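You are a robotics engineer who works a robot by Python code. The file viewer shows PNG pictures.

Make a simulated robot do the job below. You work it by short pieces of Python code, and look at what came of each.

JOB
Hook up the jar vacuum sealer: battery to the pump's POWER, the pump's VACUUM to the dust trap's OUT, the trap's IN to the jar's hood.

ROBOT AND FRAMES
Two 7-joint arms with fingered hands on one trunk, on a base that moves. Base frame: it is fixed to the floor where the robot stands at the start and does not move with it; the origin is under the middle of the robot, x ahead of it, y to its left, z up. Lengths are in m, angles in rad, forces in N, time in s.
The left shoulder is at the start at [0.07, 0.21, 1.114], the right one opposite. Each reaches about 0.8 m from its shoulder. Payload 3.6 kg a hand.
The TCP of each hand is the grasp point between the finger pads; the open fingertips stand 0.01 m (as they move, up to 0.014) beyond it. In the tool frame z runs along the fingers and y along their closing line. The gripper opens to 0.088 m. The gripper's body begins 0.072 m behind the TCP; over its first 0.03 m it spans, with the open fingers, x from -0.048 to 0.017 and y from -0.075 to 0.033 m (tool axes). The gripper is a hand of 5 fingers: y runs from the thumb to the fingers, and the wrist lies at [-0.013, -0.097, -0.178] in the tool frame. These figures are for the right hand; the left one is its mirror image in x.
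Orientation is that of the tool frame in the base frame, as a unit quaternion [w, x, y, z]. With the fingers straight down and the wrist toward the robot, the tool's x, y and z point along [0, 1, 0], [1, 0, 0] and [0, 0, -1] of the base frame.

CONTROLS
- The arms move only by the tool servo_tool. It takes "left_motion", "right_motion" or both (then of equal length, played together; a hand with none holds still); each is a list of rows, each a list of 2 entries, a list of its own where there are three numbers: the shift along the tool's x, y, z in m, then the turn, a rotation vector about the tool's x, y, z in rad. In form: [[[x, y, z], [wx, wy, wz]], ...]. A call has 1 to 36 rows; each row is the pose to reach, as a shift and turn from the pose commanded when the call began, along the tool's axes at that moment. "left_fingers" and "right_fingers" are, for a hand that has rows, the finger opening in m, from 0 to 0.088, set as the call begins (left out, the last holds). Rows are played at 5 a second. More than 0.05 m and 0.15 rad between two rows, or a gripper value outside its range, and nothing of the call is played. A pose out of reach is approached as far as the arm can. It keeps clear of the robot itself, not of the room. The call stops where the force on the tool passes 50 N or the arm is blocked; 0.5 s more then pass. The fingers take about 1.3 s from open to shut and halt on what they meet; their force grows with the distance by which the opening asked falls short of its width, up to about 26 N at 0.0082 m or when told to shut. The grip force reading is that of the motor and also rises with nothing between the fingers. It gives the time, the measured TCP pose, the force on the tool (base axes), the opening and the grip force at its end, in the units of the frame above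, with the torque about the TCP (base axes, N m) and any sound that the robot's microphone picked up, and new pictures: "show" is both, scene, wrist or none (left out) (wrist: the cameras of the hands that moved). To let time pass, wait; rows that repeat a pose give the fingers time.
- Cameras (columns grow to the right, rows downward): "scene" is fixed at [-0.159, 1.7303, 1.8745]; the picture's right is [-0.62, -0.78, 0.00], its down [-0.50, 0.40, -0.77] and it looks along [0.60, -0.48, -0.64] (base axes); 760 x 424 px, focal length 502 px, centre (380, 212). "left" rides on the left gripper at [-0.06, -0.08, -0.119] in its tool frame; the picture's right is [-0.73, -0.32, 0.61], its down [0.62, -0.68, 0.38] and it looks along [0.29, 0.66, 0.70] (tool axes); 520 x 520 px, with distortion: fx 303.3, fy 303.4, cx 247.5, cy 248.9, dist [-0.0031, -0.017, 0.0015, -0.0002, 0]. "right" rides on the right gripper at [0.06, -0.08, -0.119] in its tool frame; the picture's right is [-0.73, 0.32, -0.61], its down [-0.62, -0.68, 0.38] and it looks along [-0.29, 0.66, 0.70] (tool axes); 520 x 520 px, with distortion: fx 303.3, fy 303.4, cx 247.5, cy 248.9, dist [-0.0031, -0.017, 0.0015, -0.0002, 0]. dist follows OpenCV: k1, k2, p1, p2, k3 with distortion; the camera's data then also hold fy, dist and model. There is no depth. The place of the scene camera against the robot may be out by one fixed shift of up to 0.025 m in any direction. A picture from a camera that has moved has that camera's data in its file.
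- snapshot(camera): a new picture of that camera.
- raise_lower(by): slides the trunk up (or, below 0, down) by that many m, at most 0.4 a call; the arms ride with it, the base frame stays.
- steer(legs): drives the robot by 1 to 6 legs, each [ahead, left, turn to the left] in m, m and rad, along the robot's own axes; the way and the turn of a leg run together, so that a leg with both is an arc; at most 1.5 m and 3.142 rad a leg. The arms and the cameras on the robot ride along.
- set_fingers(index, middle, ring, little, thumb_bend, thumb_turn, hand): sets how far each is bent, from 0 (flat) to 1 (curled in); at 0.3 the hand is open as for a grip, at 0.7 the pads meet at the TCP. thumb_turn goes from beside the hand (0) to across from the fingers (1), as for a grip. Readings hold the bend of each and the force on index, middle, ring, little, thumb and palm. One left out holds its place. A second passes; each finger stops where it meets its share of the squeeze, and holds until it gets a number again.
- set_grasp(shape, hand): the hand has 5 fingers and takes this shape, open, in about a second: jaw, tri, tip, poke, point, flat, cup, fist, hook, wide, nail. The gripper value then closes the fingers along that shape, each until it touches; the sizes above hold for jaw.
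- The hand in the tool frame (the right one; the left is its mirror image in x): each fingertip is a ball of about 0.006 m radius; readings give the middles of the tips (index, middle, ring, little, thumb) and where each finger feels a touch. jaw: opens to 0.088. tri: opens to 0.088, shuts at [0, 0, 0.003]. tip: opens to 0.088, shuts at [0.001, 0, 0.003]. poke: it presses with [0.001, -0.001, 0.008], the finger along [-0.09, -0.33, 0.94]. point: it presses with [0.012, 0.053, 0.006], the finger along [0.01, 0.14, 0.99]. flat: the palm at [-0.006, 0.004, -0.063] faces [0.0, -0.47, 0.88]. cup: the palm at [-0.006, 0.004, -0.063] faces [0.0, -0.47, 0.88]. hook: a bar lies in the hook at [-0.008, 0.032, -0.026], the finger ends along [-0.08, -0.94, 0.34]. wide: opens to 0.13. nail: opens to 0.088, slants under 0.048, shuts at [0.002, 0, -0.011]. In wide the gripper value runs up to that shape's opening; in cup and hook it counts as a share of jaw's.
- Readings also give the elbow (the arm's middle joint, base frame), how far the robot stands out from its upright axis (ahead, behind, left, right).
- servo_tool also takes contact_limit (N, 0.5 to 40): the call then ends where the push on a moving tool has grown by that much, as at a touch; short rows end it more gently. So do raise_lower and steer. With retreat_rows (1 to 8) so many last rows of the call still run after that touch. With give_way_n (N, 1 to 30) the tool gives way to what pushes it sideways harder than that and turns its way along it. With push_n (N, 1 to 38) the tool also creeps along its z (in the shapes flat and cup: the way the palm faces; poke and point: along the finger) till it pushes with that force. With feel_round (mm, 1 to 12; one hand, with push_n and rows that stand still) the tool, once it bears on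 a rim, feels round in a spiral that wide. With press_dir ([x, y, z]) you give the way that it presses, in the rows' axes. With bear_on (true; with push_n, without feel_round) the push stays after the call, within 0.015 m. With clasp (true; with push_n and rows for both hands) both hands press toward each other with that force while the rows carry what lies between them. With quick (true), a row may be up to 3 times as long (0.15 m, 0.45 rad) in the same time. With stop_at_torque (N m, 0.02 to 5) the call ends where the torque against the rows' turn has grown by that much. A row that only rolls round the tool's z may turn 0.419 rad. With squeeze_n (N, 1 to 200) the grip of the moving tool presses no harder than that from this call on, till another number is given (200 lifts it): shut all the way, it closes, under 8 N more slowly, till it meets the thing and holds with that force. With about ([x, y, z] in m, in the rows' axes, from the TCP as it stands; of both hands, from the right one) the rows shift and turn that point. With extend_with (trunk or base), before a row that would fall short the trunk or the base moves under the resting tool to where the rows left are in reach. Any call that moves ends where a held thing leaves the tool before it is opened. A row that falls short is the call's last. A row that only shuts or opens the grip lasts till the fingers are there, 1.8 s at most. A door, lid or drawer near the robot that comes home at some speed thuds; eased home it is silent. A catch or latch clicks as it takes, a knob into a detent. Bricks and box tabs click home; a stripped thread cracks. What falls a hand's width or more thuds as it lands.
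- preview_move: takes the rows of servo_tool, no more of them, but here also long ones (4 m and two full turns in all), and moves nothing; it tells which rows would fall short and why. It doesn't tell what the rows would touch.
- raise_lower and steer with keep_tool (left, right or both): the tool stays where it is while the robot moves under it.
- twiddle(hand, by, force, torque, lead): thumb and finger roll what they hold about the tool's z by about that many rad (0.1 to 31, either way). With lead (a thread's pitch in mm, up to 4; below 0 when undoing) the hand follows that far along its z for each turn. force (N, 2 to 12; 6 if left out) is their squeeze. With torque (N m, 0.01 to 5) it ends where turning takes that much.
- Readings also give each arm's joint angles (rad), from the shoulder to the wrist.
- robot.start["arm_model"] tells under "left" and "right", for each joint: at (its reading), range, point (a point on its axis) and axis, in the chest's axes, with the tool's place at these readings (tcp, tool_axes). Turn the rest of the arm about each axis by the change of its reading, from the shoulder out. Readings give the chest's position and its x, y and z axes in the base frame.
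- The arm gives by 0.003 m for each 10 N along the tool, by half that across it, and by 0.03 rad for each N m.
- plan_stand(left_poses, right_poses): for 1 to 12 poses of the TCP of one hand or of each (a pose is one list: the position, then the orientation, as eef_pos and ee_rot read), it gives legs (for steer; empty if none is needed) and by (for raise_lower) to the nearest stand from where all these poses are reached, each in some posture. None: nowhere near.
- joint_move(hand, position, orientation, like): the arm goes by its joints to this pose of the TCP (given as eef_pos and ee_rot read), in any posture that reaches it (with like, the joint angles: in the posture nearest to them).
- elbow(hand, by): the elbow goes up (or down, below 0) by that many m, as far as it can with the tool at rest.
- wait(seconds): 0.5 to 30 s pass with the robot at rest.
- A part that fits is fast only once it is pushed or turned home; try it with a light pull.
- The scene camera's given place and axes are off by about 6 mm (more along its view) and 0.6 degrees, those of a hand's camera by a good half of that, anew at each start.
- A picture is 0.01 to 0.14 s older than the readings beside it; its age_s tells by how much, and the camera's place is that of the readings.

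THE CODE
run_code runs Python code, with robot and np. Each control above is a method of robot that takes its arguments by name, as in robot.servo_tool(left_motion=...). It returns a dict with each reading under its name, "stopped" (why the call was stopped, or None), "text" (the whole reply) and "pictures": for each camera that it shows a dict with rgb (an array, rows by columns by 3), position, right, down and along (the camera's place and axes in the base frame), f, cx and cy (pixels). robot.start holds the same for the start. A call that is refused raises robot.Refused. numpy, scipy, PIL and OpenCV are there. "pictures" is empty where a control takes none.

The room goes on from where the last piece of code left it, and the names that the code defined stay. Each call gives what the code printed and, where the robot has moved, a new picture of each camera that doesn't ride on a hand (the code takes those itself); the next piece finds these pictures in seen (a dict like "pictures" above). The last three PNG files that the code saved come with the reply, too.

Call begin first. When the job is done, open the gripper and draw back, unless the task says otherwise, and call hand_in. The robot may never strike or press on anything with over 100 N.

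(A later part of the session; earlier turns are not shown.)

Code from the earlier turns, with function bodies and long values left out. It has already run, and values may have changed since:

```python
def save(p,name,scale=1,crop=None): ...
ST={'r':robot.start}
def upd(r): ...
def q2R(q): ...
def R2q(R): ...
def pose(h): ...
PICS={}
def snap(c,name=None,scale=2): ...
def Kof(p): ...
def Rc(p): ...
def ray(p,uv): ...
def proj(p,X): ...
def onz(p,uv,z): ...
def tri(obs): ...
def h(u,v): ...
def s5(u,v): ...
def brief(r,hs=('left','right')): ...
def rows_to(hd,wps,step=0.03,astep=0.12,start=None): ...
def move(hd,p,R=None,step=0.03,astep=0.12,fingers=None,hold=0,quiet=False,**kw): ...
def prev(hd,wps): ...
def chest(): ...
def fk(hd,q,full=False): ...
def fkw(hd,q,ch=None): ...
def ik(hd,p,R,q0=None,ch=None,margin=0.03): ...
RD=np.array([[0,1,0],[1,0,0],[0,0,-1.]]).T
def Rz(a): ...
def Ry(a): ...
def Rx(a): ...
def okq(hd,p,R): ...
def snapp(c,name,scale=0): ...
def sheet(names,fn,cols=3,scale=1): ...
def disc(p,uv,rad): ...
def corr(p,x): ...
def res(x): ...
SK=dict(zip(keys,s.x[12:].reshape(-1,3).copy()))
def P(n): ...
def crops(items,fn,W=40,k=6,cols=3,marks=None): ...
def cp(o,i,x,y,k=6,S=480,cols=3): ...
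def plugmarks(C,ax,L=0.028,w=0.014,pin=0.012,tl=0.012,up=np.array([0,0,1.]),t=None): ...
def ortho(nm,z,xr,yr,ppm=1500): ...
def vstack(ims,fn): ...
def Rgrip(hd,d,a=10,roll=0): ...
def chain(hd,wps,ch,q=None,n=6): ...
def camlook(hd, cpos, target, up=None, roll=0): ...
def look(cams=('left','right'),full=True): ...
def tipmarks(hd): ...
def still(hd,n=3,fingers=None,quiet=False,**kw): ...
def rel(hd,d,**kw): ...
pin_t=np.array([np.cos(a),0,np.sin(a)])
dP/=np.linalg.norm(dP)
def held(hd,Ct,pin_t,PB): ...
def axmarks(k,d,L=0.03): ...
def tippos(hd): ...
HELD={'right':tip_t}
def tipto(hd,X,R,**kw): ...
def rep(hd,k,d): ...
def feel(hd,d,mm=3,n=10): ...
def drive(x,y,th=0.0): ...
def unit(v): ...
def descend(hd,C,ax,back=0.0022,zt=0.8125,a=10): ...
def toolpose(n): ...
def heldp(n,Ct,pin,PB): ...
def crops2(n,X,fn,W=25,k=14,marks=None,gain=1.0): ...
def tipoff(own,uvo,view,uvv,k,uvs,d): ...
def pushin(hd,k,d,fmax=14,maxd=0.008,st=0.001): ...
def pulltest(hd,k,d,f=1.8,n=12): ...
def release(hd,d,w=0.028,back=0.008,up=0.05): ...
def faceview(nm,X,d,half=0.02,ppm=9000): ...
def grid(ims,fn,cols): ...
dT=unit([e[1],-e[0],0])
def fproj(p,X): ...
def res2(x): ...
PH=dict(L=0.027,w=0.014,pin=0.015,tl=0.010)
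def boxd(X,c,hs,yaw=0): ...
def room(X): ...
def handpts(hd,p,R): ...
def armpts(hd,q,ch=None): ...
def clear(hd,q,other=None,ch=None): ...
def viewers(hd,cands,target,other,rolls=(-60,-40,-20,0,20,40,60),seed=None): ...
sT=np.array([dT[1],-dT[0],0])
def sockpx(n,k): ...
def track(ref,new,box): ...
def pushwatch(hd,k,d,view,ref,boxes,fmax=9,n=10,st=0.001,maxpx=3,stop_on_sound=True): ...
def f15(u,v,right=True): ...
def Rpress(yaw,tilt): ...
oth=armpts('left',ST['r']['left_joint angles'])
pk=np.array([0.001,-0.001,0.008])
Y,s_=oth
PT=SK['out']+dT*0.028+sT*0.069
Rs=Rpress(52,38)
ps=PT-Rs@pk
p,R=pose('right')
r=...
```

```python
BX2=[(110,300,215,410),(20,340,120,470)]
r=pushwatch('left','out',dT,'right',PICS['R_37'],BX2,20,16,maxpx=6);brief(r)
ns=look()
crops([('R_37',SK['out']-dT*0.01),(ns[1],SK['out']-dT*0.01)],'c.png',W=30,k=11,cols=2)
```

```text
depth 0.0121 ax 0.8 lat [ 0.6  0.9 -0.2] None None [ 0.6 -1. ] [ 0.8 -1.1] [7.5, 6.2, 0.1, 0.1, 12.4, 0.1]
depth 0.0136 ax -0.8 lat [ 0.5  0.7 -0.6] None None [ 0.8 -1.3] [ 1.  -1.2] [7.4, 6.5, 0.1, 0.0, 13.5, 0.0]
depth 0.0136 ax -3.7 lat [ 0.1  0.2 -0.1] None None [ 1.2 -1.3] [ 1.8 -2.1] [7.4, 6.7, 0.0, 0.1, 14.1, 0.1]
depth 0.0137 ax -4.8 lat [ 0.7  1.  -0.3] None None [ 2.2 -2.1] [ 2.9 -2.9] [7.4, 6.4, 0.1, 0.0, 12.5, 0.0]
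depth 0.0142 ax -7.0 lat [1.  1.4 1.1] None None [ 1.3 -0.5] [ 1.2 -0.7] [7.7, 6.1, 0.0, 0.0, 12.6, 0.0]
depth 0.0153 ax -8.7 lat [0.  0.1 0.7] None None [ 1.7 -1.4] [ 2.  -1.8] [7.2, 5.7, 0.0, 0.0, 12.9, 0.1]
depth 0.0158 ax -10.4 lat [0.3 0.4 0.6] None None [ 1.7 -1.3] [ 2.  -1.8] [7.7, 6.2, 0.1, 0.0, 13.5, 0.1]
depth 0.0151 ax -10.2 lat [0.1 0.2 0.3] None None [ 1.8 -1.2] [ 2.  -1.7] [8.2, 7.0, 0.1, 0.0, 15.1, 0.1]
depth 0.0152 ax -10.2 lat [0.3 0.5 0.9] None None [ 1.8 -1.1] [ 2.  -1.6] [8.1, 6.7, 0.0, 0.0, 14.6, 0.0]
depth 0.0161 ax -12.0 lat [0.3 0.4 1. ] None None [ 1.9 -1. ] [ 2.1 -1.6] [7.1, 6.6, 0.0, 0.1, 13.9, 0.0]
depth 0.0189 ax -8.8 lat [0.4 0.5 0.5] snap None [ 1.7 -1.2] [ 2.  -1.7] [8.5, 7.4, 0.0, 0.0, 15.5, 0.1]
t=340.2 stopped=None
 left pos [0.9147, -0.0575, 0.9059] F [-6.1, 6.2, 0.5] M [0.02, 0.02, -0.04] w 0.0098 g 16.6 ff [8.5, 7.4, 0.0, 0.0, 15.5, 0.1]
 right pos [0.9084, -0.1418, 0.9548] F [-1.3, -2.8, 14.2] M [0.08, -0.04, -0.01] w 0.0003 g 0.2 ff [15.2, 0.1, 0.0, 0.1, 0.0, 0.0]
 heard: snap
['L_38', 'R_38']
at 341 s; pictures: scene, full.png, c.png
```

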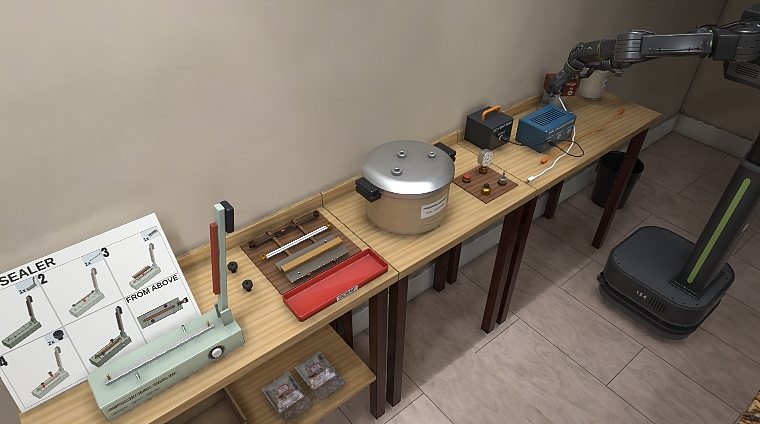

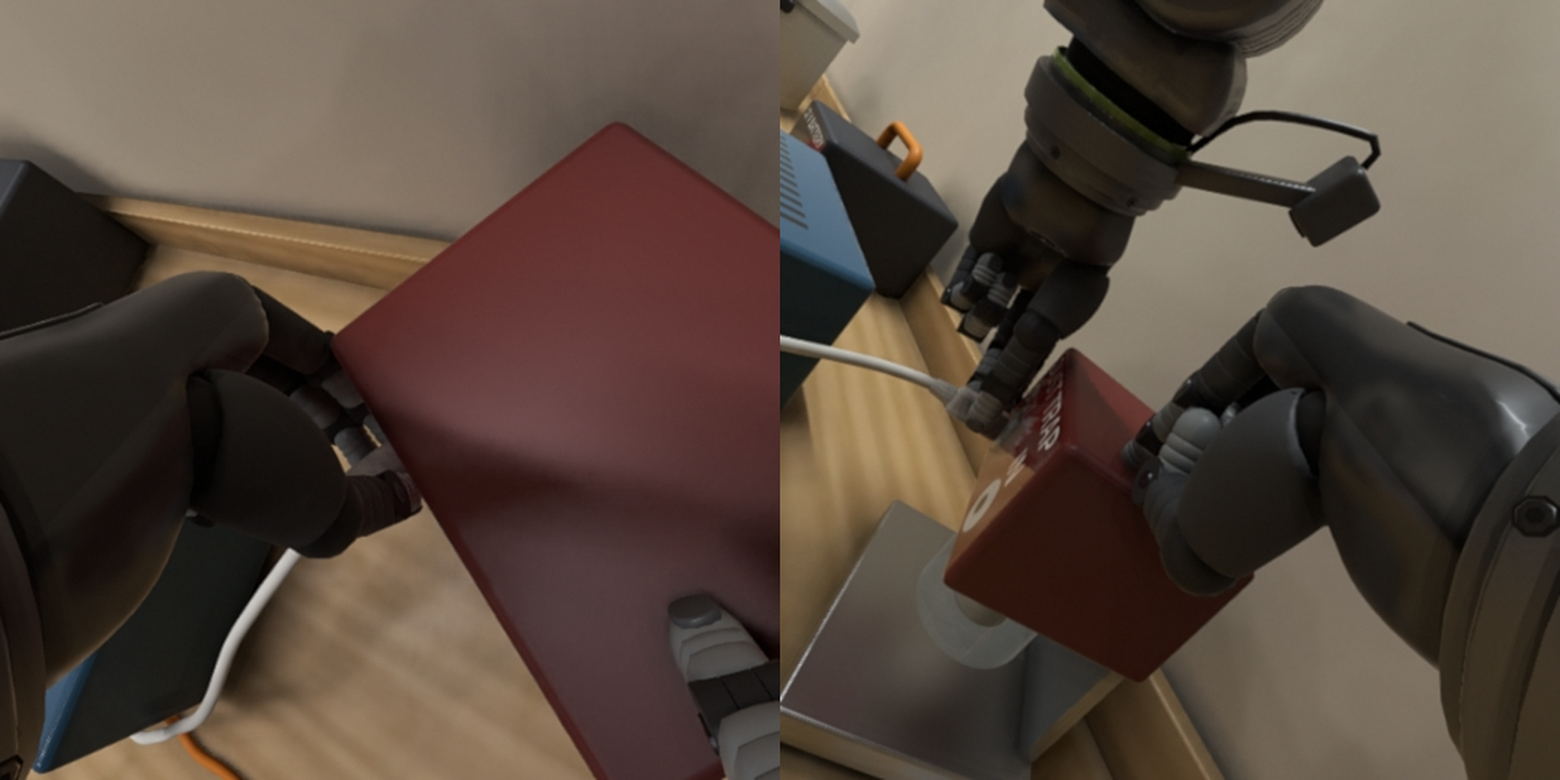

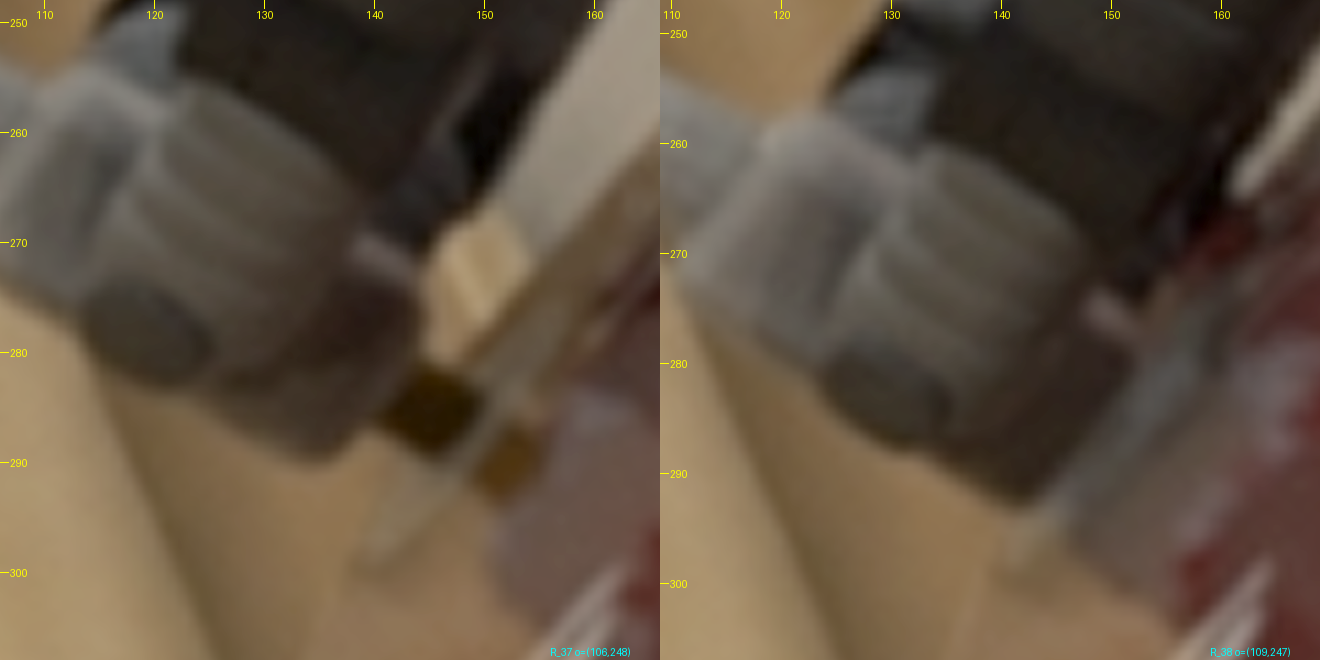

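```python
r=pushwatch('left','out',dT,'right',PICS['R_37'],BX2,12,2,maxpx=6)
r=pulltest('left','out',dT,f=2.5)
r=release('left',dT,w=0.03)
na=look(('right',),full=False)
r=rel('right',[0,0,0.012],step=0.003)
r=rel('right',sT*0.08+[-0.02,0,0.02])
ns=look()
crops([(n,SK['out']-dT*0.012) for n in na+ns[::-1]],'c.png',W=30,k=8,cols=3)
```

```text
depth 0.0193 ax -10.7 lat [0.6 0.9 0.7] None None [ 1.8 -1.2] [ 2.  -1.7] [9.5, 7.2, 0.0, 0.0, 14.6, 0.0]
depth 0.0200 ax -12.4 lat [-0.8 -1.2  1.3] None None [ 2.  -0.8] [ 1.7 -1.4] [10.5, 6.9, 0.0, 0.1, 15.4, 0.0]
depth 0.0200 F [-10.56   5.3    0.73] None
depth 0.0197 F [-6.96  5.73  0.42] None
depth 0.0201 F [-5.06  5.36  0.16] None
depth 0.0199 F [-5.2   4.63  0.58] None
depth 0.0190 F [-4.72  4.27  0.04] None
depth 0.0194 F [-4.12  3.48  0.43] None
depth 0.0190 F [-2.27  3.51  0.02] None
depth 0.0184 F [-0.39  2.51 -0.21] None
depth 0.0182 F [0.8  2.32 0.99] None
depth 0.0186 F [1.19 2.63 0.7 ] None
depth 0.0181 F [3.55 1.56 1.23] None
depth 0.0180 F [ 2.89 -0.51  0.15] None
t=360.0 stopped=None
 left pos [0.9138, -0.0564, 0.9043] F [0.4, 0.4, -0.4] M [0.02, 0.01, -0.02] w 0.0299 g 0.0 ff [0.0, 0.0, 0.0, 0.0, 0.0, 0.1]
t=361.8 stopped=None
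 left pos [0.9055, -0.0355, 0.9508] F [-0.8, -0.8, 0.2] M [0.0, -0.02, -0.01] w 0.0299 g 0.1 ff [0.0, 0.1, 0.0, 0.0, 0.1, 0.0]
['R_39']
t=363.8 stopped=None
 right pos [0.9092, -0.1406, 0.959] F [-0.4, 0.1, -0.3] M [-0.02, 0.0, 0.01] w 0.0003 g 0.0 ff [0.0, 0.1, 0.1, 0.0, 0.1, 0.1]
t=365.2 stopped=None
 right pos [0.8429, -0.2092, 0.9782] F [-0.5, 1.1, 0.7] M [0.02, 0.0, 0.01] w 0.0003 g 0.1 ff [0.0, 0.0, 0.0, 0.0, 0.1, 0.0]
['L_40', 'R_40']
at 366 s; pictures: scene, full.png, c.png
```

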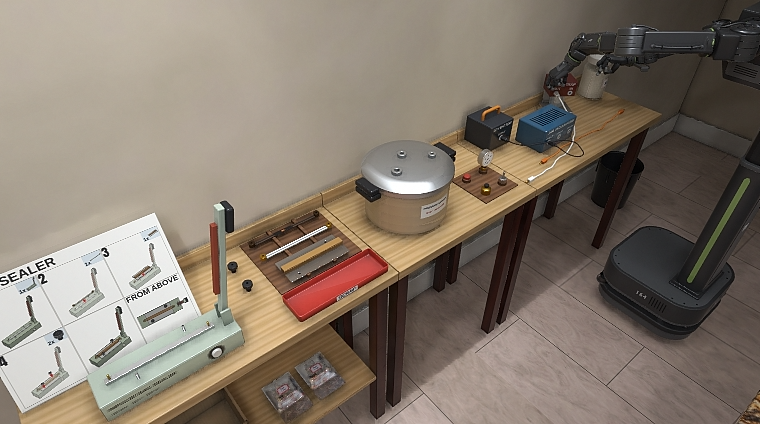

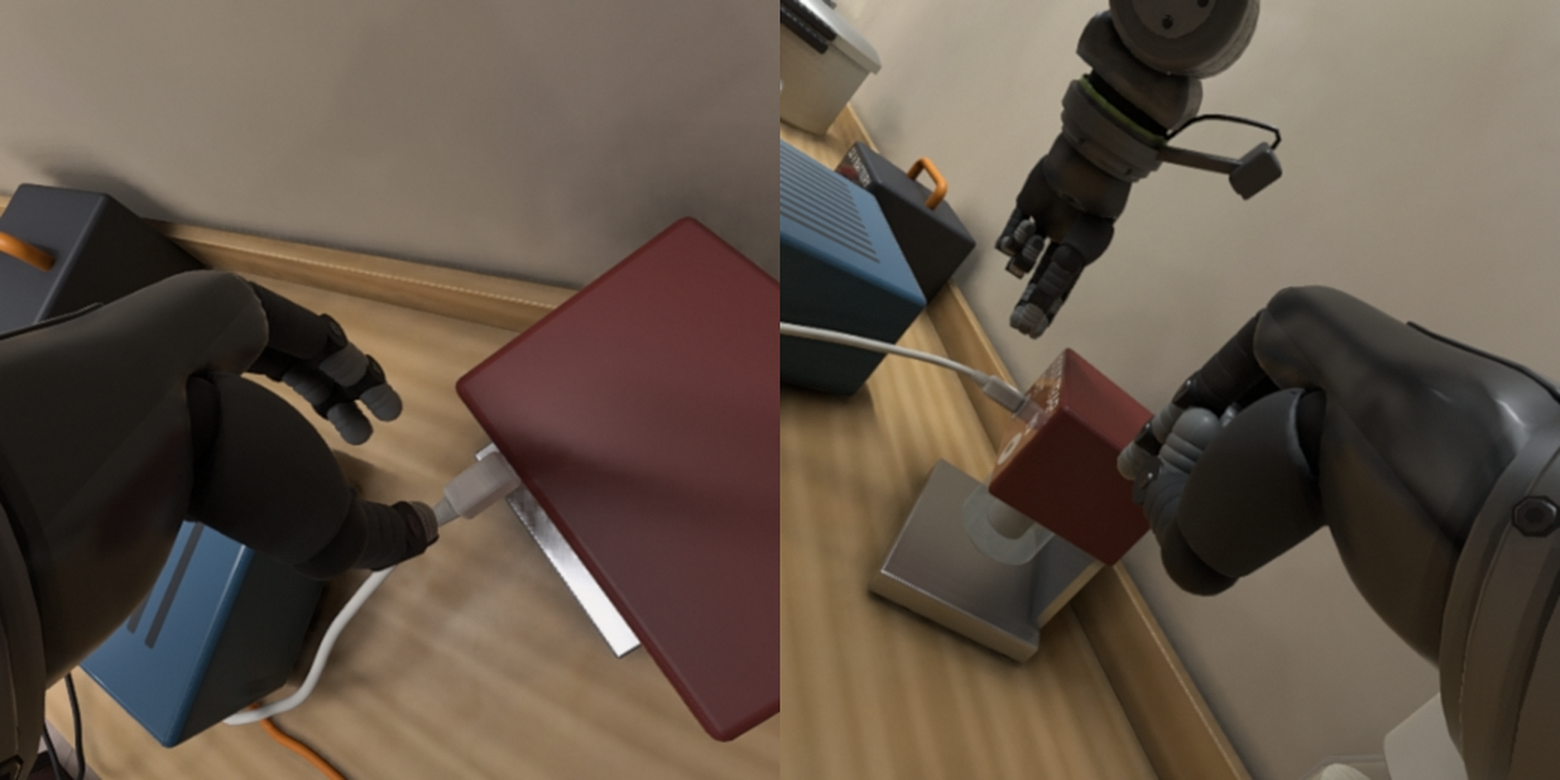

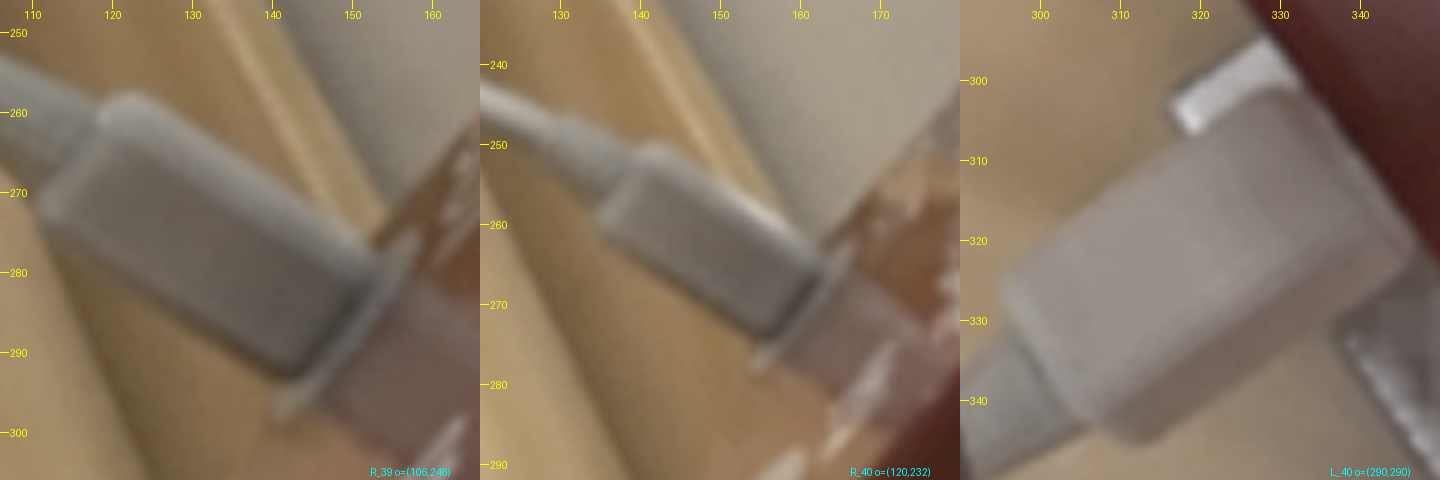

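```python
r=move('right',[0.78,-0.30,1.03],None)
r=upd(robot.set_grasp(shape='tri',hand='right'))
r=move('left',[0.84,0.0,1.02],None)
r=move('right',[0.74,-0.50,1.02],Rgrip('right',[0,1,0]),fingers=0.03);print(r['right_joint angles'])
r=move('left',[0.74,-0.08,1.08],Rz(-15)@RD);print(r['left_joint angles'])
r=drive(0.15,-0.30)
r=drive(0.15,0.50)
r=move('right',[0.66,0.34,0.93],Rgrip('right',[0,1,0]),hold=1);print(r['right_joint angles'])
ns=look()
vstack([ortho(ns[1],0.809,(0.6,0.76),(0.25,0.48),4500)],'o.png')
```

```text
t=367.3 stopped=None
 right pos [0.7826, -0.3003, 1.0344] F [-0.2, 0.2, 0.5] M [0.0, 0.0, 0.03] w 0.0003 g 0.1 ff [0.0, 0.0, 0.1, 0.0, 0.0, 0.1]
t=370.5 stopped=None
 left pos [0.8396, 0.0019, 1.0231] F [-0.1, -0.3, -0.8] M [0.05, 0.0, 0.03] w 0.0299 g 0.1 ff [0.0, 0.1, 0.0, 0.0, 0.0, 0.0]
t=373.5 stopped=None
 right pos [0.7398, -0.4967, 1.0169] F [-0.8, 0.1, -0.4] M [-0.02, 0.04, 0.0] w 0.0304 g 0.1 ff [0.0, 0.0, 0.0, 0.1, 0.1, 0.0]
[1.281, 1.225, -1.628, 2.321, 0.661, -1.042, 1.419]
t=376.3 stopped=None
 left pos [0.7398, -0.0794, 1.0791] F [-0.3, 0.1, 0.2] M [0.04, 0.0, 0.0] w 0.0299 g 0.0 ff [0.0, 0.0, 0.0, 0.0, 0.0, 0.0]
[1.803, 1.241, -1.922, 2.314, 1.005, -1.0, 0.979]
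t=378.4 stopped=None
 left pos [0.5959, -0.0755, 1.0789] F [-0.5, 0.1, -0.3] M [0.03, -0.03, 0.01] w 0.0299 g 0.1 ff [0.0, 0.0, 0.0, 0.0, 0.0, 0.1]
 right pos [0.5942, -0.4919, 1.016] F [-0.4, 0.1, 0.8] M [0.01, -0.01, 0.03] w 0.0304 g 0.1 ff [0.0, 0.0, 0.0, 0.0, 0.1, 0.1]
[0.1493, -0.2956, 0.012] [0.507, 0.267, 0.559, 0.553]
t=383.1 stopped=None
 left pos [0.591, 0.7355, 1.0802] F [-0.5, 0.5, 0.2] M [0.0, 0.0, -0.04] w 0.0299 g 0.1 ff [0.0, 0.0, 0.0, 0.0, 0.0, 0.0]
 right pos [0.5904, 0.3188, 1.0153] F [0.3, -0.4, -0.4] M [0.04, -0.01, -0.01] w 0.0304 g 0.0 ff [0.0, 0.1, 0.0, 0.0, 0.1, 0.0]
[0.1446, 0.5121, 0.02] [0.506, 0.267, 0.558, 0.554]
t=384.6 stopped=None
 right pos [0.6591, 0.3422, 0.9321] F [0.6, -0.4, -0.4] M [0.01, -0.02, 0.02] w 0.0304 g 0.0 ff [0.1, 0.1, 0.1, 0.0, 0.0, 0.0]
[1.152, 0.962, -1.639, 1.937, 0.557, -0.897, 1.421]
['L_41', 'R_41']
at 385 s; pictures: scene, full.png, o.png
```

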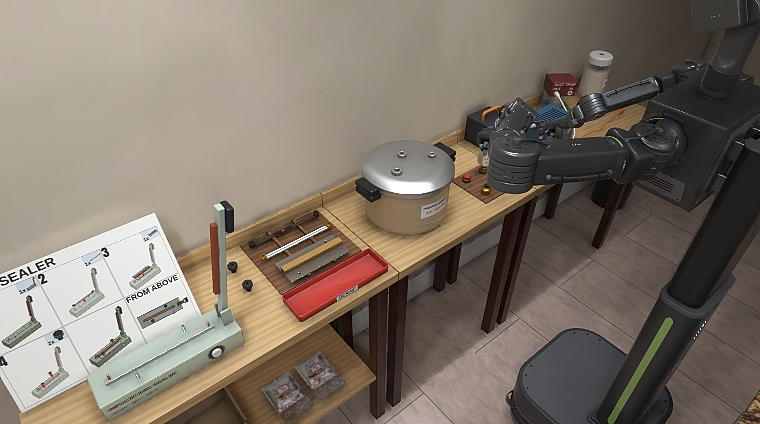

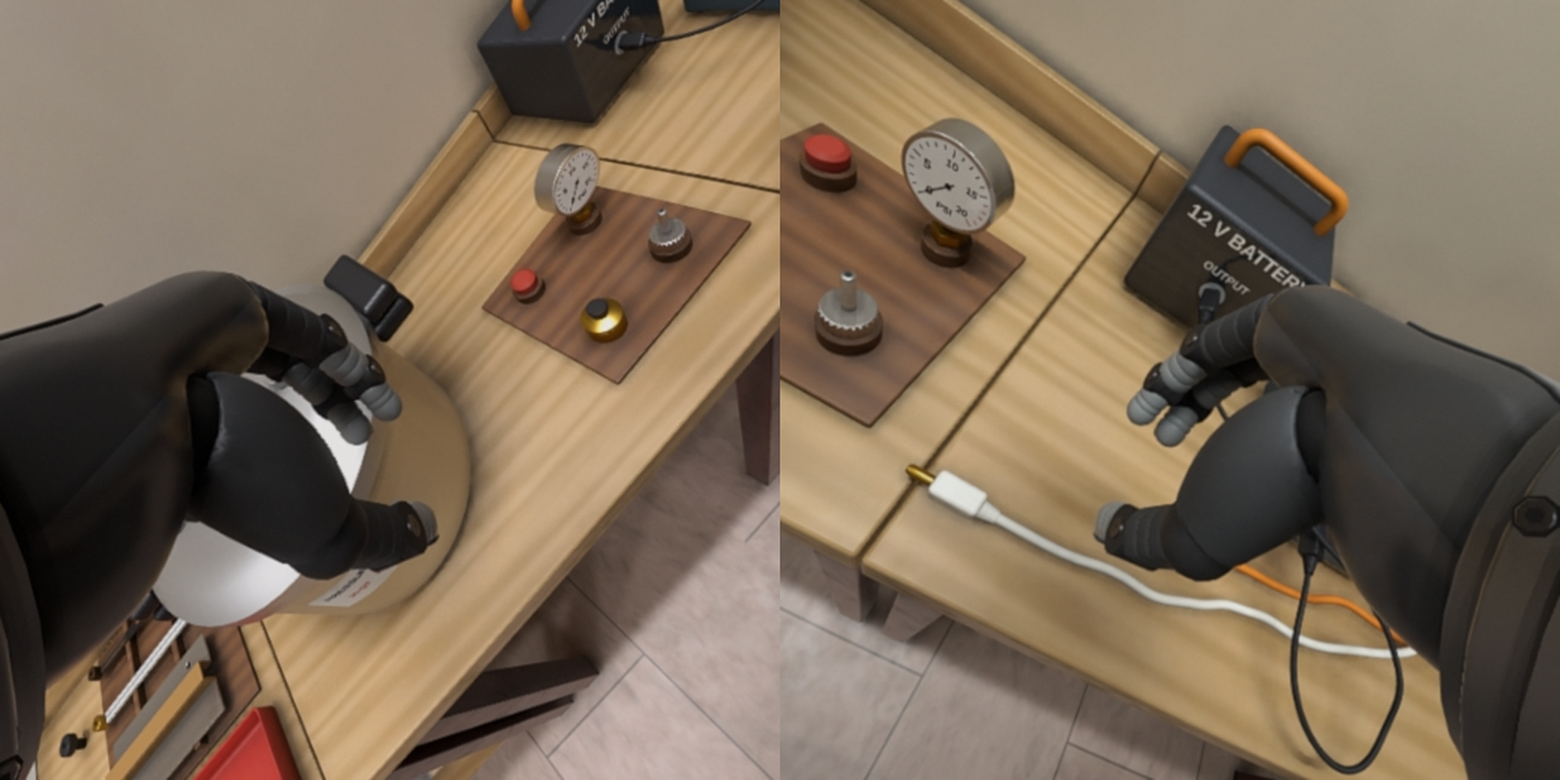

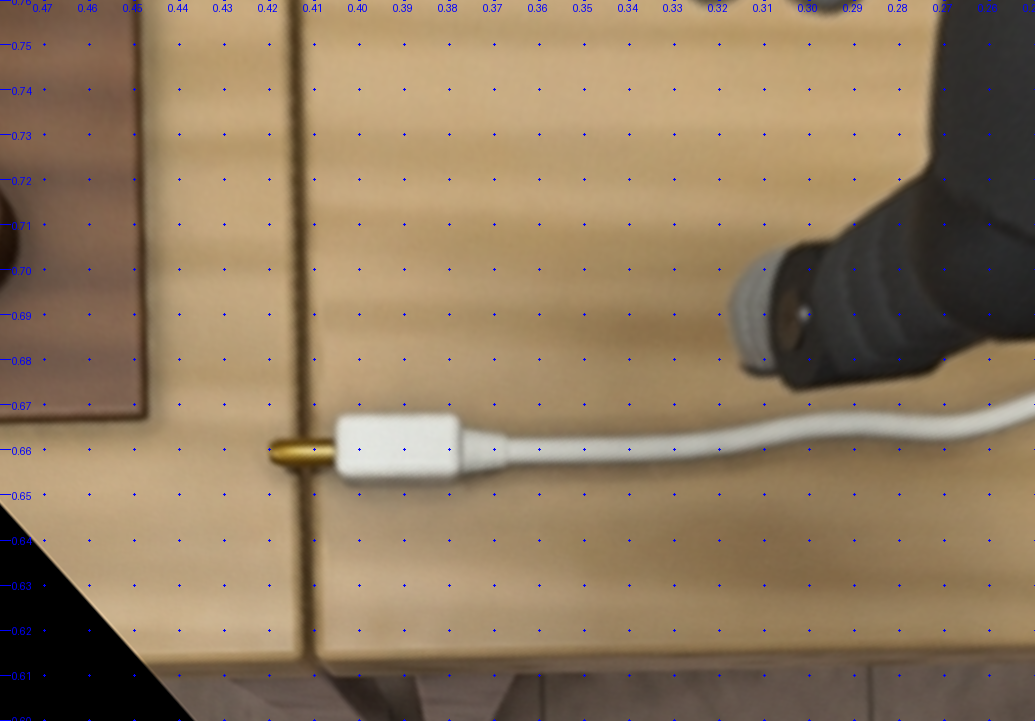

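```python
Rv=Rgrip('right',dP,10,25)
for base in [(0.15,0.29,1.27),(0.2,0.29,1.27),(0.2,0.35,1.27)]:
    print(base);chain('right',[([0.53,0.02,0.815],Rgrip('right',[0,1,0])),([0.62,0.03,0.87],Rv),(SK['vac']-dP*0.045,Rv),(SK['vac']-dP*0.012,Rv)],(np.array(base),np.eye(3)))
Cw=np.array([0.6597,0.391,0.809]);axw=unit([-0.01,1,0])
r=move('right',Cw+[0,-0.002,0.05],Rgrip('right',axw))
r=descend('right',Cw,axw,back=0.002,zt=0.8128)
ns=look(('right',),full=False)
crops([(n,Cw) for n in ns],'c.png',W=60,k=7,cols=1,marks=plugmarks(Cw,axw,**PH)+tipmarks('right'))
```

```text
(0.15, 0.29, 1.27)
    [ 0.76  1.25 -1.7   2.01 -0.03 -0.62  1.74] 0.0 0.0 elbow [ 0.3  -0.2   1.18]
    [ 0.94  0.96 -1.42  1.82  0.88 -1.38  2.58] 0.0 0.0 elbow [ 0.38 -0.16  1.16]
    [ 1.    0.67 -1.41  1.37  0.91 -1.33  2.42] 0.0 0.0 elbow [ 0.44 -0.09  1.14]
    [ 1.03  0.58 -1.4   1.18  0.94 -1.3   2.32] 0.0 0.0 elbow [ 0.45 -0.06  1.14]
(0.2, 0.29, 1.27)
    [ 0.7   1.32 -1.77  2.12 -0.23 -0.67  1.88] 0.0 0.0 elbow [ 0.33 -0.21  1.19]
    [ 0.91  1.06 -1.48  2.    0.83 -1.38  2.69] 0.0 0.0 elbow [ 0.41 -0.17  1.17]
    [ 0.97  0.8  -1.46  1.61  0.88 -1.35  2.56] 0.0 0.0 elbow [ 0.46 -0.12  1.14]
    [ 1.    0.72 -1.45  1.46  0.91 -1.33  2.48] 0.0 0.0 elbow [ 0.48 -0.1   1.14]
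(0.2, 0.35, 1.27)
    [ 0.72  1.44 -1.77  2.03 -0.3  -0.47  1.96] 0.0 0.0 elbow [ 0.31 -0.16  1.21]
    [ 0.95  1.2  -1.52  1.96  0.88 -1.25  2.57] 0.0 0.0 elbow [ 0.38 -0.14  1.19]
    [ 1.    0.92 -1.5   1.59  0.93 -1.24  2.45] 0.0 0.0 elbow [ 0.44 -0.09  1.16]
    [ 1.03  0.83 -1.49  1.43  0.97 -1.23  2.37] 0.0 0.0 elbow [ 0.46 -0.07  1.15]
t=386.3 stopped=None
 right pos [0.6608, 0.3893, 0.8595] F [0.1, 0.4, 0.7] M [-0.04, -0.01, 0.02] w 0.0304 g 0.0 ff [0.0, 0.0, 0.1, 0.0, 0.0, 0.0]
t=389.5 stopped=None
 right pos [0.6614, 0.3886, 0.811] F [-0.1, 0.2, -0.5] M [0.0, 0.02, -0.01] w 0.0304 g 0.1 ff [0.0, 0.0, 0.1, 0.1, 0.0, 0.0]
target [0.6597 0.389  0.809 ] tips [[0.6823 0.3959 0.808 ]
 [0.6818 0.3824 0.8066]
 [0.6395 0.3887 0.8091]]
['R_42']
at 390 s; pictures: scene, c.png
```

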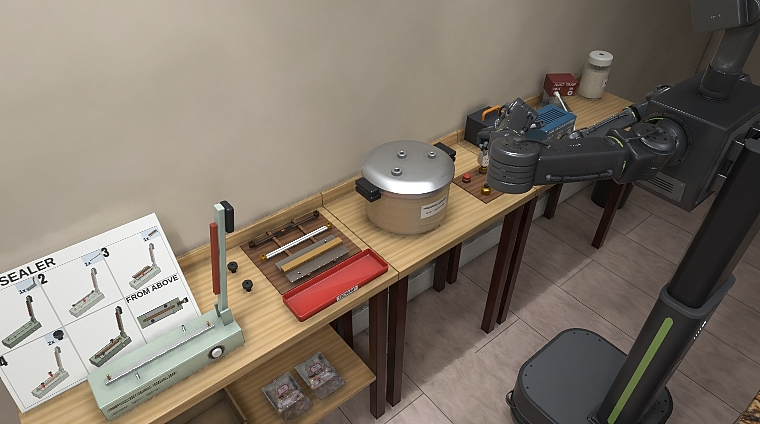

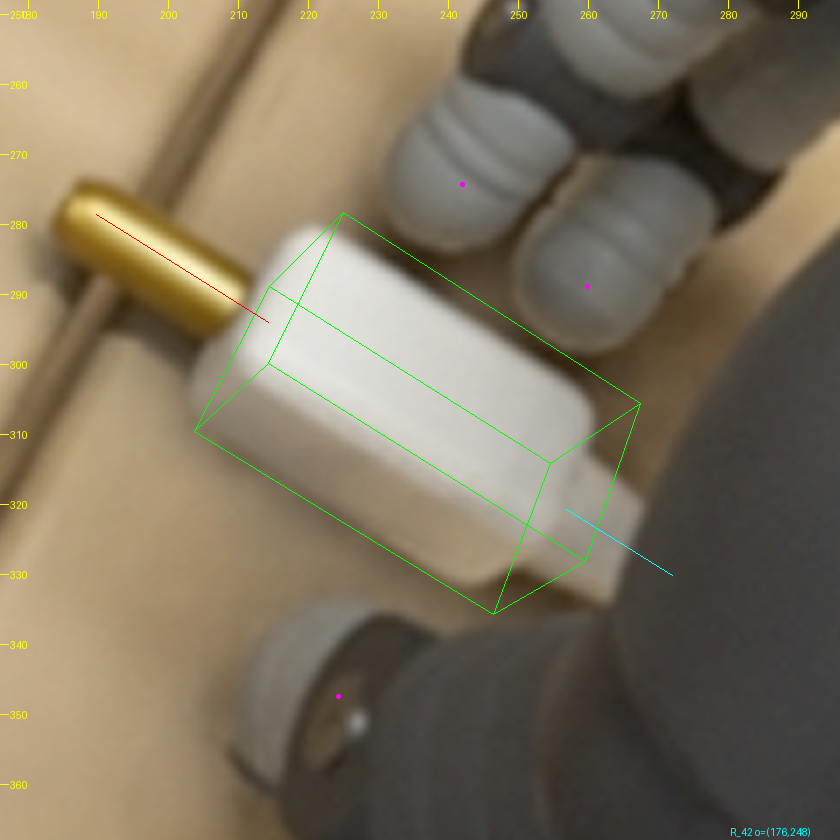

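```python
r=rel('right',[-0.0008,0.0016,0.001],step=0.001,hold=2)
r=still('right',6,fingers=0.003,squeeze_n=200);print(r['right_fingertips'])
r=rel('right',[0,-0.005,0.012],step=0.004,hold=1)
r=move('right',[0.575,0.325,0.822],None,step=0.015,contact_limit=6)
ns=look(('right',),full=False)
r=move('right',[0.535,0.245,0.815],None,step=0.015,contact_limit=6)
ns+=look(('right',),full=False)
sheet(ns,'full.png',2,1.5)
```

```text
t=391.1 stopped=None
 right pos [0.6587, 0.3895, 0.8122] F [0.3, 0.7, -0.6] M [0.01, -0.01, 0.0] w 0.0309 g 0.1 ff [0.0, 0.0, 0.1, 0.0, 0.0, 0.0]
t=393.6 stopped=None
 right pos [0.6587, 0.3895, 0.8121] F [-0.9, 0.7, -0.1] M [-0.02, 0.02, 0.0] w 0.0071 g 13.1 ff [6.7, 5.1, 0.1, 0.0, 11.7, 0.0]
[[0.008, 0.0073, 0.0036], [-0.0066, 0.009, 0.0025], [-0.0209, -0.0042, -0.0544], [-0.0308, -0.0046, -0.0588], [-0.0009, -0.0131, 0.0025]]
t=394.9 stopped=None
 right pos [0.6591, 0.3852, 0.8254] F [0.1, 0.1, 0.4] M [0.03, 0.03, 0.0] w 0.0072 g 12.9 ff [7.9, 5.2, 0.0, 0.0, 13.1, 0.1]
t=399.5 stopped=None
 right pos [0.5786, 0.3251, 0.8213] F [-0.5, 0.5, 0.2] M [0.01, -0.02, 0.02] w 0.0066 g 10.9 ff [7.7, 3.5, 0.0, 0.0, 11.2, 0.1]
['R_43']
t=404.2 stopped=None
 right pos [0.5325, 0.2459, 0.8141] F [0.2, 0.3, 0.3] M [0.03, 0.02, -0.02] w 0.0066 g 11.4 ff [7.8, 3.4, 0.0, 0.0, 11.3, 0.0]
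['R_44']
at 405 s; pictures: scene, full.png
```

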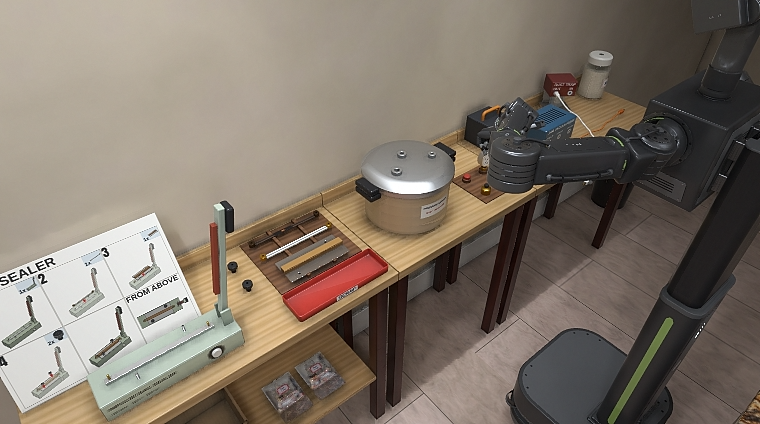

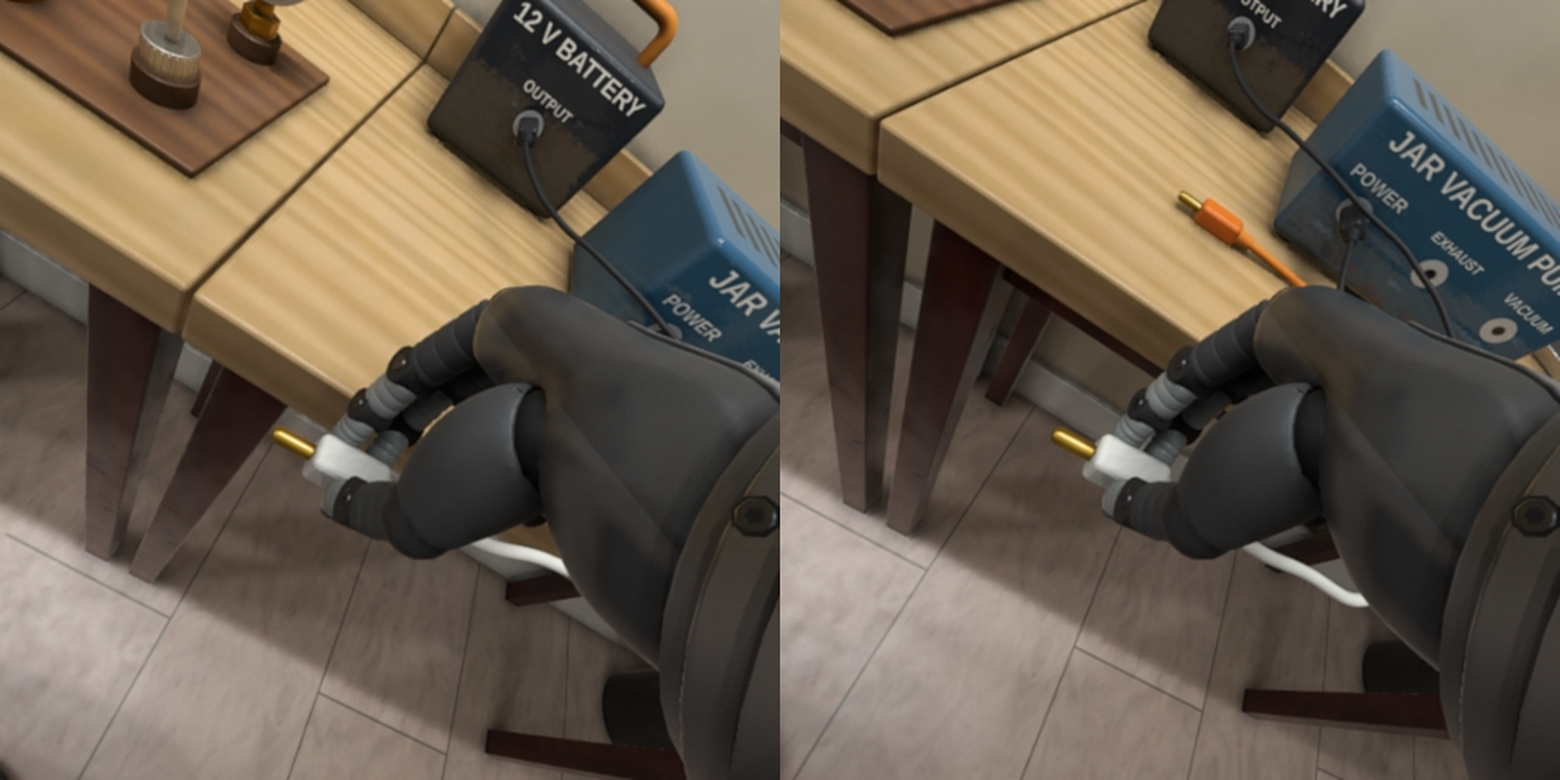

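```python
r=drive(0.145,0.33)
r=move('right',[0.54,0.02,0.82],None,step=0.015)
pl,Rl=camlook('left',np.array([0.55,0.36,1.05]),[0.66,0.06,0.82]);print(pl,prev('left',[(pl,Rl)]))
r=move('left',pl,Rl,hold=1)
ns=look()
```

```text
t=406.8 stopped=None
 left pos [0.5908, 0.5538, 1.0803] F [0.1, 0.1, 0.3] M [0.02, -0.05, -0.02] w 0.0299 g 0.0 ff [0.0, 0.0, 0.0, 0.0, 0.1, 0.0]
 right pos [0.5296, 0.0648, 0.8142] F [0.4, 0.0, -0.6] M [0.0, 0.02, 0.0] w 0.0066 g 10.9 ff [7.9, 3.5, 0.1, 0.0, 11.3, 0.1]
[0.1416, 0.3349, 0.014] [0.506, 0.267, 0.558, 0.559]
t=408.1 stopped=None
 right pos [0.5412, 0.0206, 0.8217] F [0.1, 0.7, -1.2] M [0.01, -0.03, 0.0] w 0.0068 g 11.7 ff [8.2, 3.5, 0.0, 0.0, 11.8, 0.0]
[0.606  0.3072 0.9149] every row is in reach
left fingertips at the last pose, as now bent (base frame): [[0.62, 0.289, 0.917], [0.626, 0.3, 0.908], [0.624, 0.347, 0.942], [0.63, 0.357, 0.942], [0.587, 0.317, 0.914]]
t=411.6 stopped=None
 left pos [0.6079, 0.3072, 0.9147] F [-0.3, 0.0, 1.0] M [-0.02, -0.06, -0.01] w 0.0299 g 0.0 ff [0.0, 0.0, 0.0, 0.1, 0.0, 0.0]
['L_45', 'R_45']
at 412 s; pictures: scene, full.png
```

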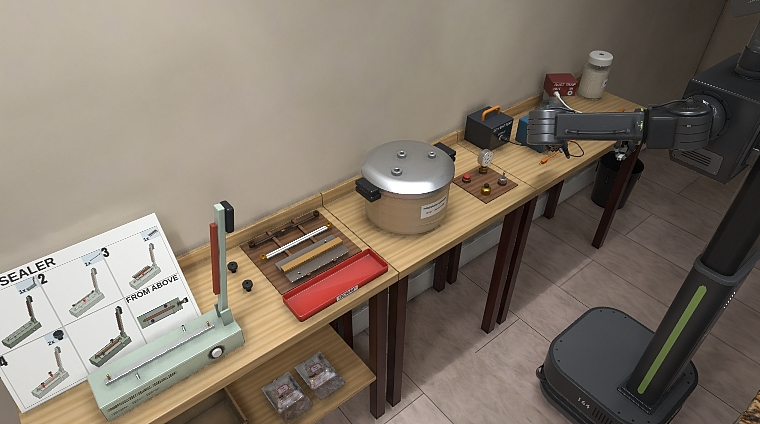

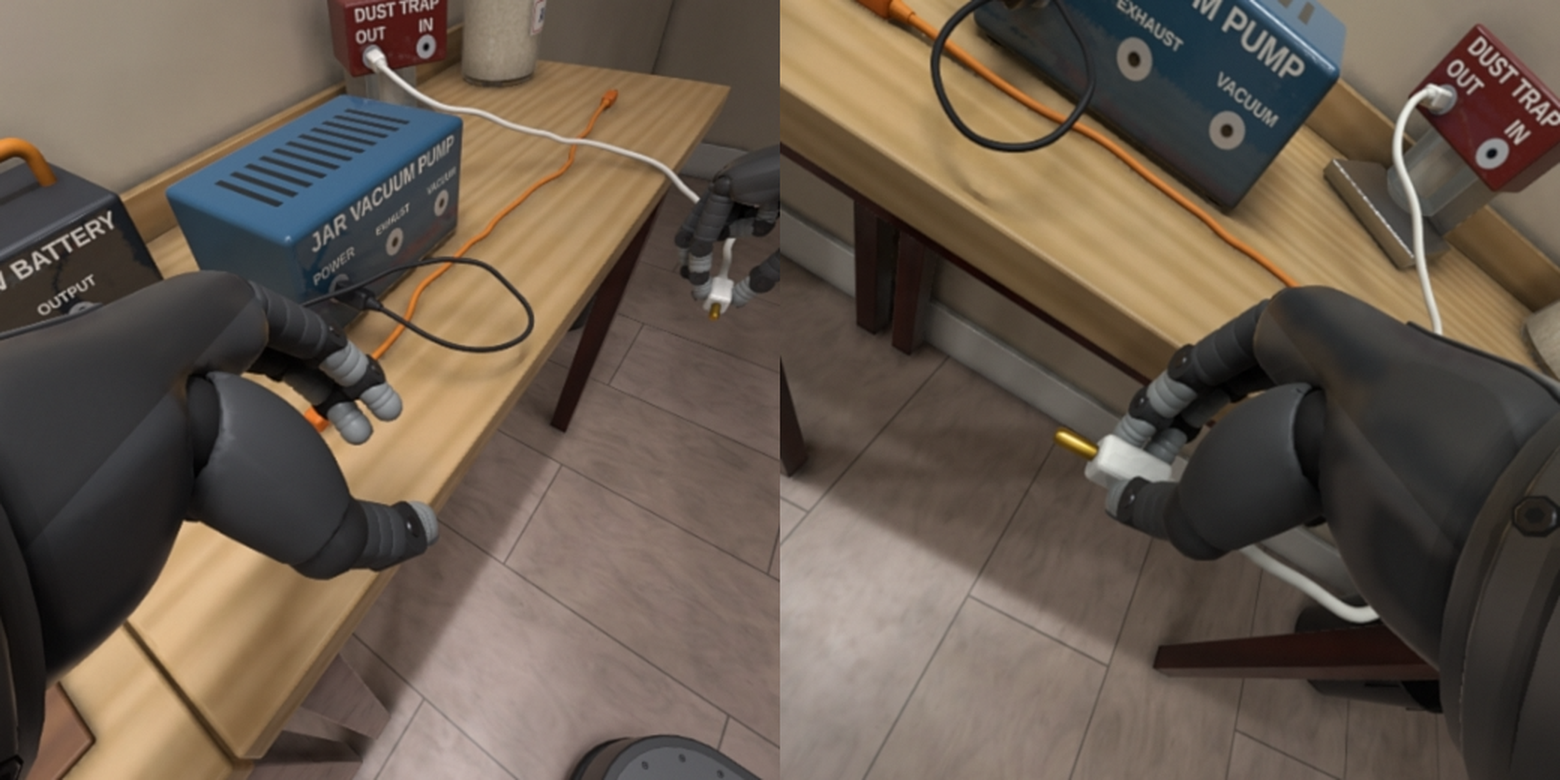

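```python
Cr=np.array([0.002,-0.002,0.0035]);HELD['right']=Cr+pin_t*0.0285
Rv=Rgrip('right',dP,10,25)
preV=SK['vac']-dP*0.045-Rv@HELD['right']
print(prev('right',[([0.58,0.02,0.87],Rgrip('right',[0.7,0.7,0],10,10)),([0.63,0.04,0.87],Rv),(preV,Rv)]))
r=move('right',[0.58,0.02,0.87],Rgrip('right',[0.7,0.7,0],10,10),astep=0.08)
r=move('right',[0.62,0.04,0.87],Rv,astep=0.08)
r=drive(0.19,0.335)
r=move('right',preV,Rv,step=0.01,hold=1);print(r['right_joint angles'])
ns=look()
qr=ik('right',SK['vac']-dP*0.015+[0,0,0.004],Rv)[0];oth=armpts('right',qr)
pkl=pk*[-1,1,1]
for yaw,tilt in [(-60,30),(-70,30),(-60,40)]:
    PT=np.array([0.785,0.17,0.90]);R=Rpress(yaw,tilt);p=PT-R@pkl;q,e1,e2=ik('left',p,R);X,r_=armpts('left',q)
    print(yaw,tilt,np.round(q,2),round(e1,4),np.round(clear('left',q,oth),3),np.round(room(X)-r_,3),'cam',X[10])
```

```text
every row is in reach
right fingertips at the last pose, as now bent (base frame): [[0.683, 0.049, 0.842], [0.668, 0.048, 0.84], [0.646, 0.035, 0.894], [0.635, 0.035, 0.897], [0.675, 0.067, 0.851]]
t=419.0 stopped=None
 right pos [0.5794, 0.0189, 0.869] F [-0.3, 0.8, 0.1] M [-0.02, 0.03, -0.02] w 0.0072 g 13.6 ff [7.8, 4.3, 0.1, 0.0, 12.1, 0.0]
t=421.5 stopped=None
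 right pos [0.6219, 0.0388, 0.871] F [0.2, -0.2, -0.3] M [-0.03, 0.0, 0.0] w 0.0069 g 12.4 ff [6.6, 4.9, 0.0, 0.0, 11.5, 0.0]
t=423.4 stopped=None
 left pos [0.6605, 0.3073, 0.9146] F [0.3, 0.4, 0.4] M [-0.03, -0.01, -0.01] w 0.0299 g 0.1 ff [0.0, 0.0, 0.1, 0.1, 0.0, 0.0]
 right pos [0.6724, 0.04, 0.8702] F [0.1, 0.2, -0.8] M [-0.04, 0.0, 0.02] w 0.0072 g 13.8 ff [8.2, 5.7, 0.0, 0.1, 13.7, 0.0]
[0.1929, 0.3365, 0.015] [0.53, 0.267, 0.413, 0.529]
t=424.5 stopped=None
 right pos [0.6759, 0.0545, 0.8479] F [0.8, 0.5, -0.2] M [0.02, -0.03, 0.03] w 0.0072 g 14.1 ff [8.1, 5.6, 0.1, 0.0, 13.7, 0.0]
[0.845, 0.963, -1.375, 1.71, 0.829, -1.29, 2.519]
['L_46', 'R_46']
-60 30 [ 1.18 -0.01 -1.93  0.86  0.85  0.14  0.59] 0.0 [-0.014  0.055] [ 0.007  0.007 -0.014  0.042  0.039  0.01   0.033  0.044  0.075  0.102  0.085  0.222  0.181  0.14   0.108  0.093  0.097  0.357  0.288] cam [0.668  0.2547 0.9705]
-70 30 [ 1.26 -0.14 -2.27  0.62  0.75  0.47  0.96] 0.0 [-0.014  0.054] [ 0.007  0.007 -0.014  0.042  0.039  0.01   0.033  0.045  0.078  0.094  0.081  0.236  0.189  0.146  0.113  0.095  0.089  0.363  0.297] cam [0.6845 0.2738 0.9705]
-60 40 [ 1.06  0.01 -1.81  0.81  0.89  0.31  0.39] 0.0 [-0.017  0.061] [ 0.01   0.01  -0.017  0.043  0.037 -0.     0.025  0.034  0.066  0.072  0.079  0.206  0.161  0.117  0.08   0.06   0.067  0.352  0.278] cam [0.6628 0.2636 0.9465]
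at 425 s; pictures: scene, full.png
```

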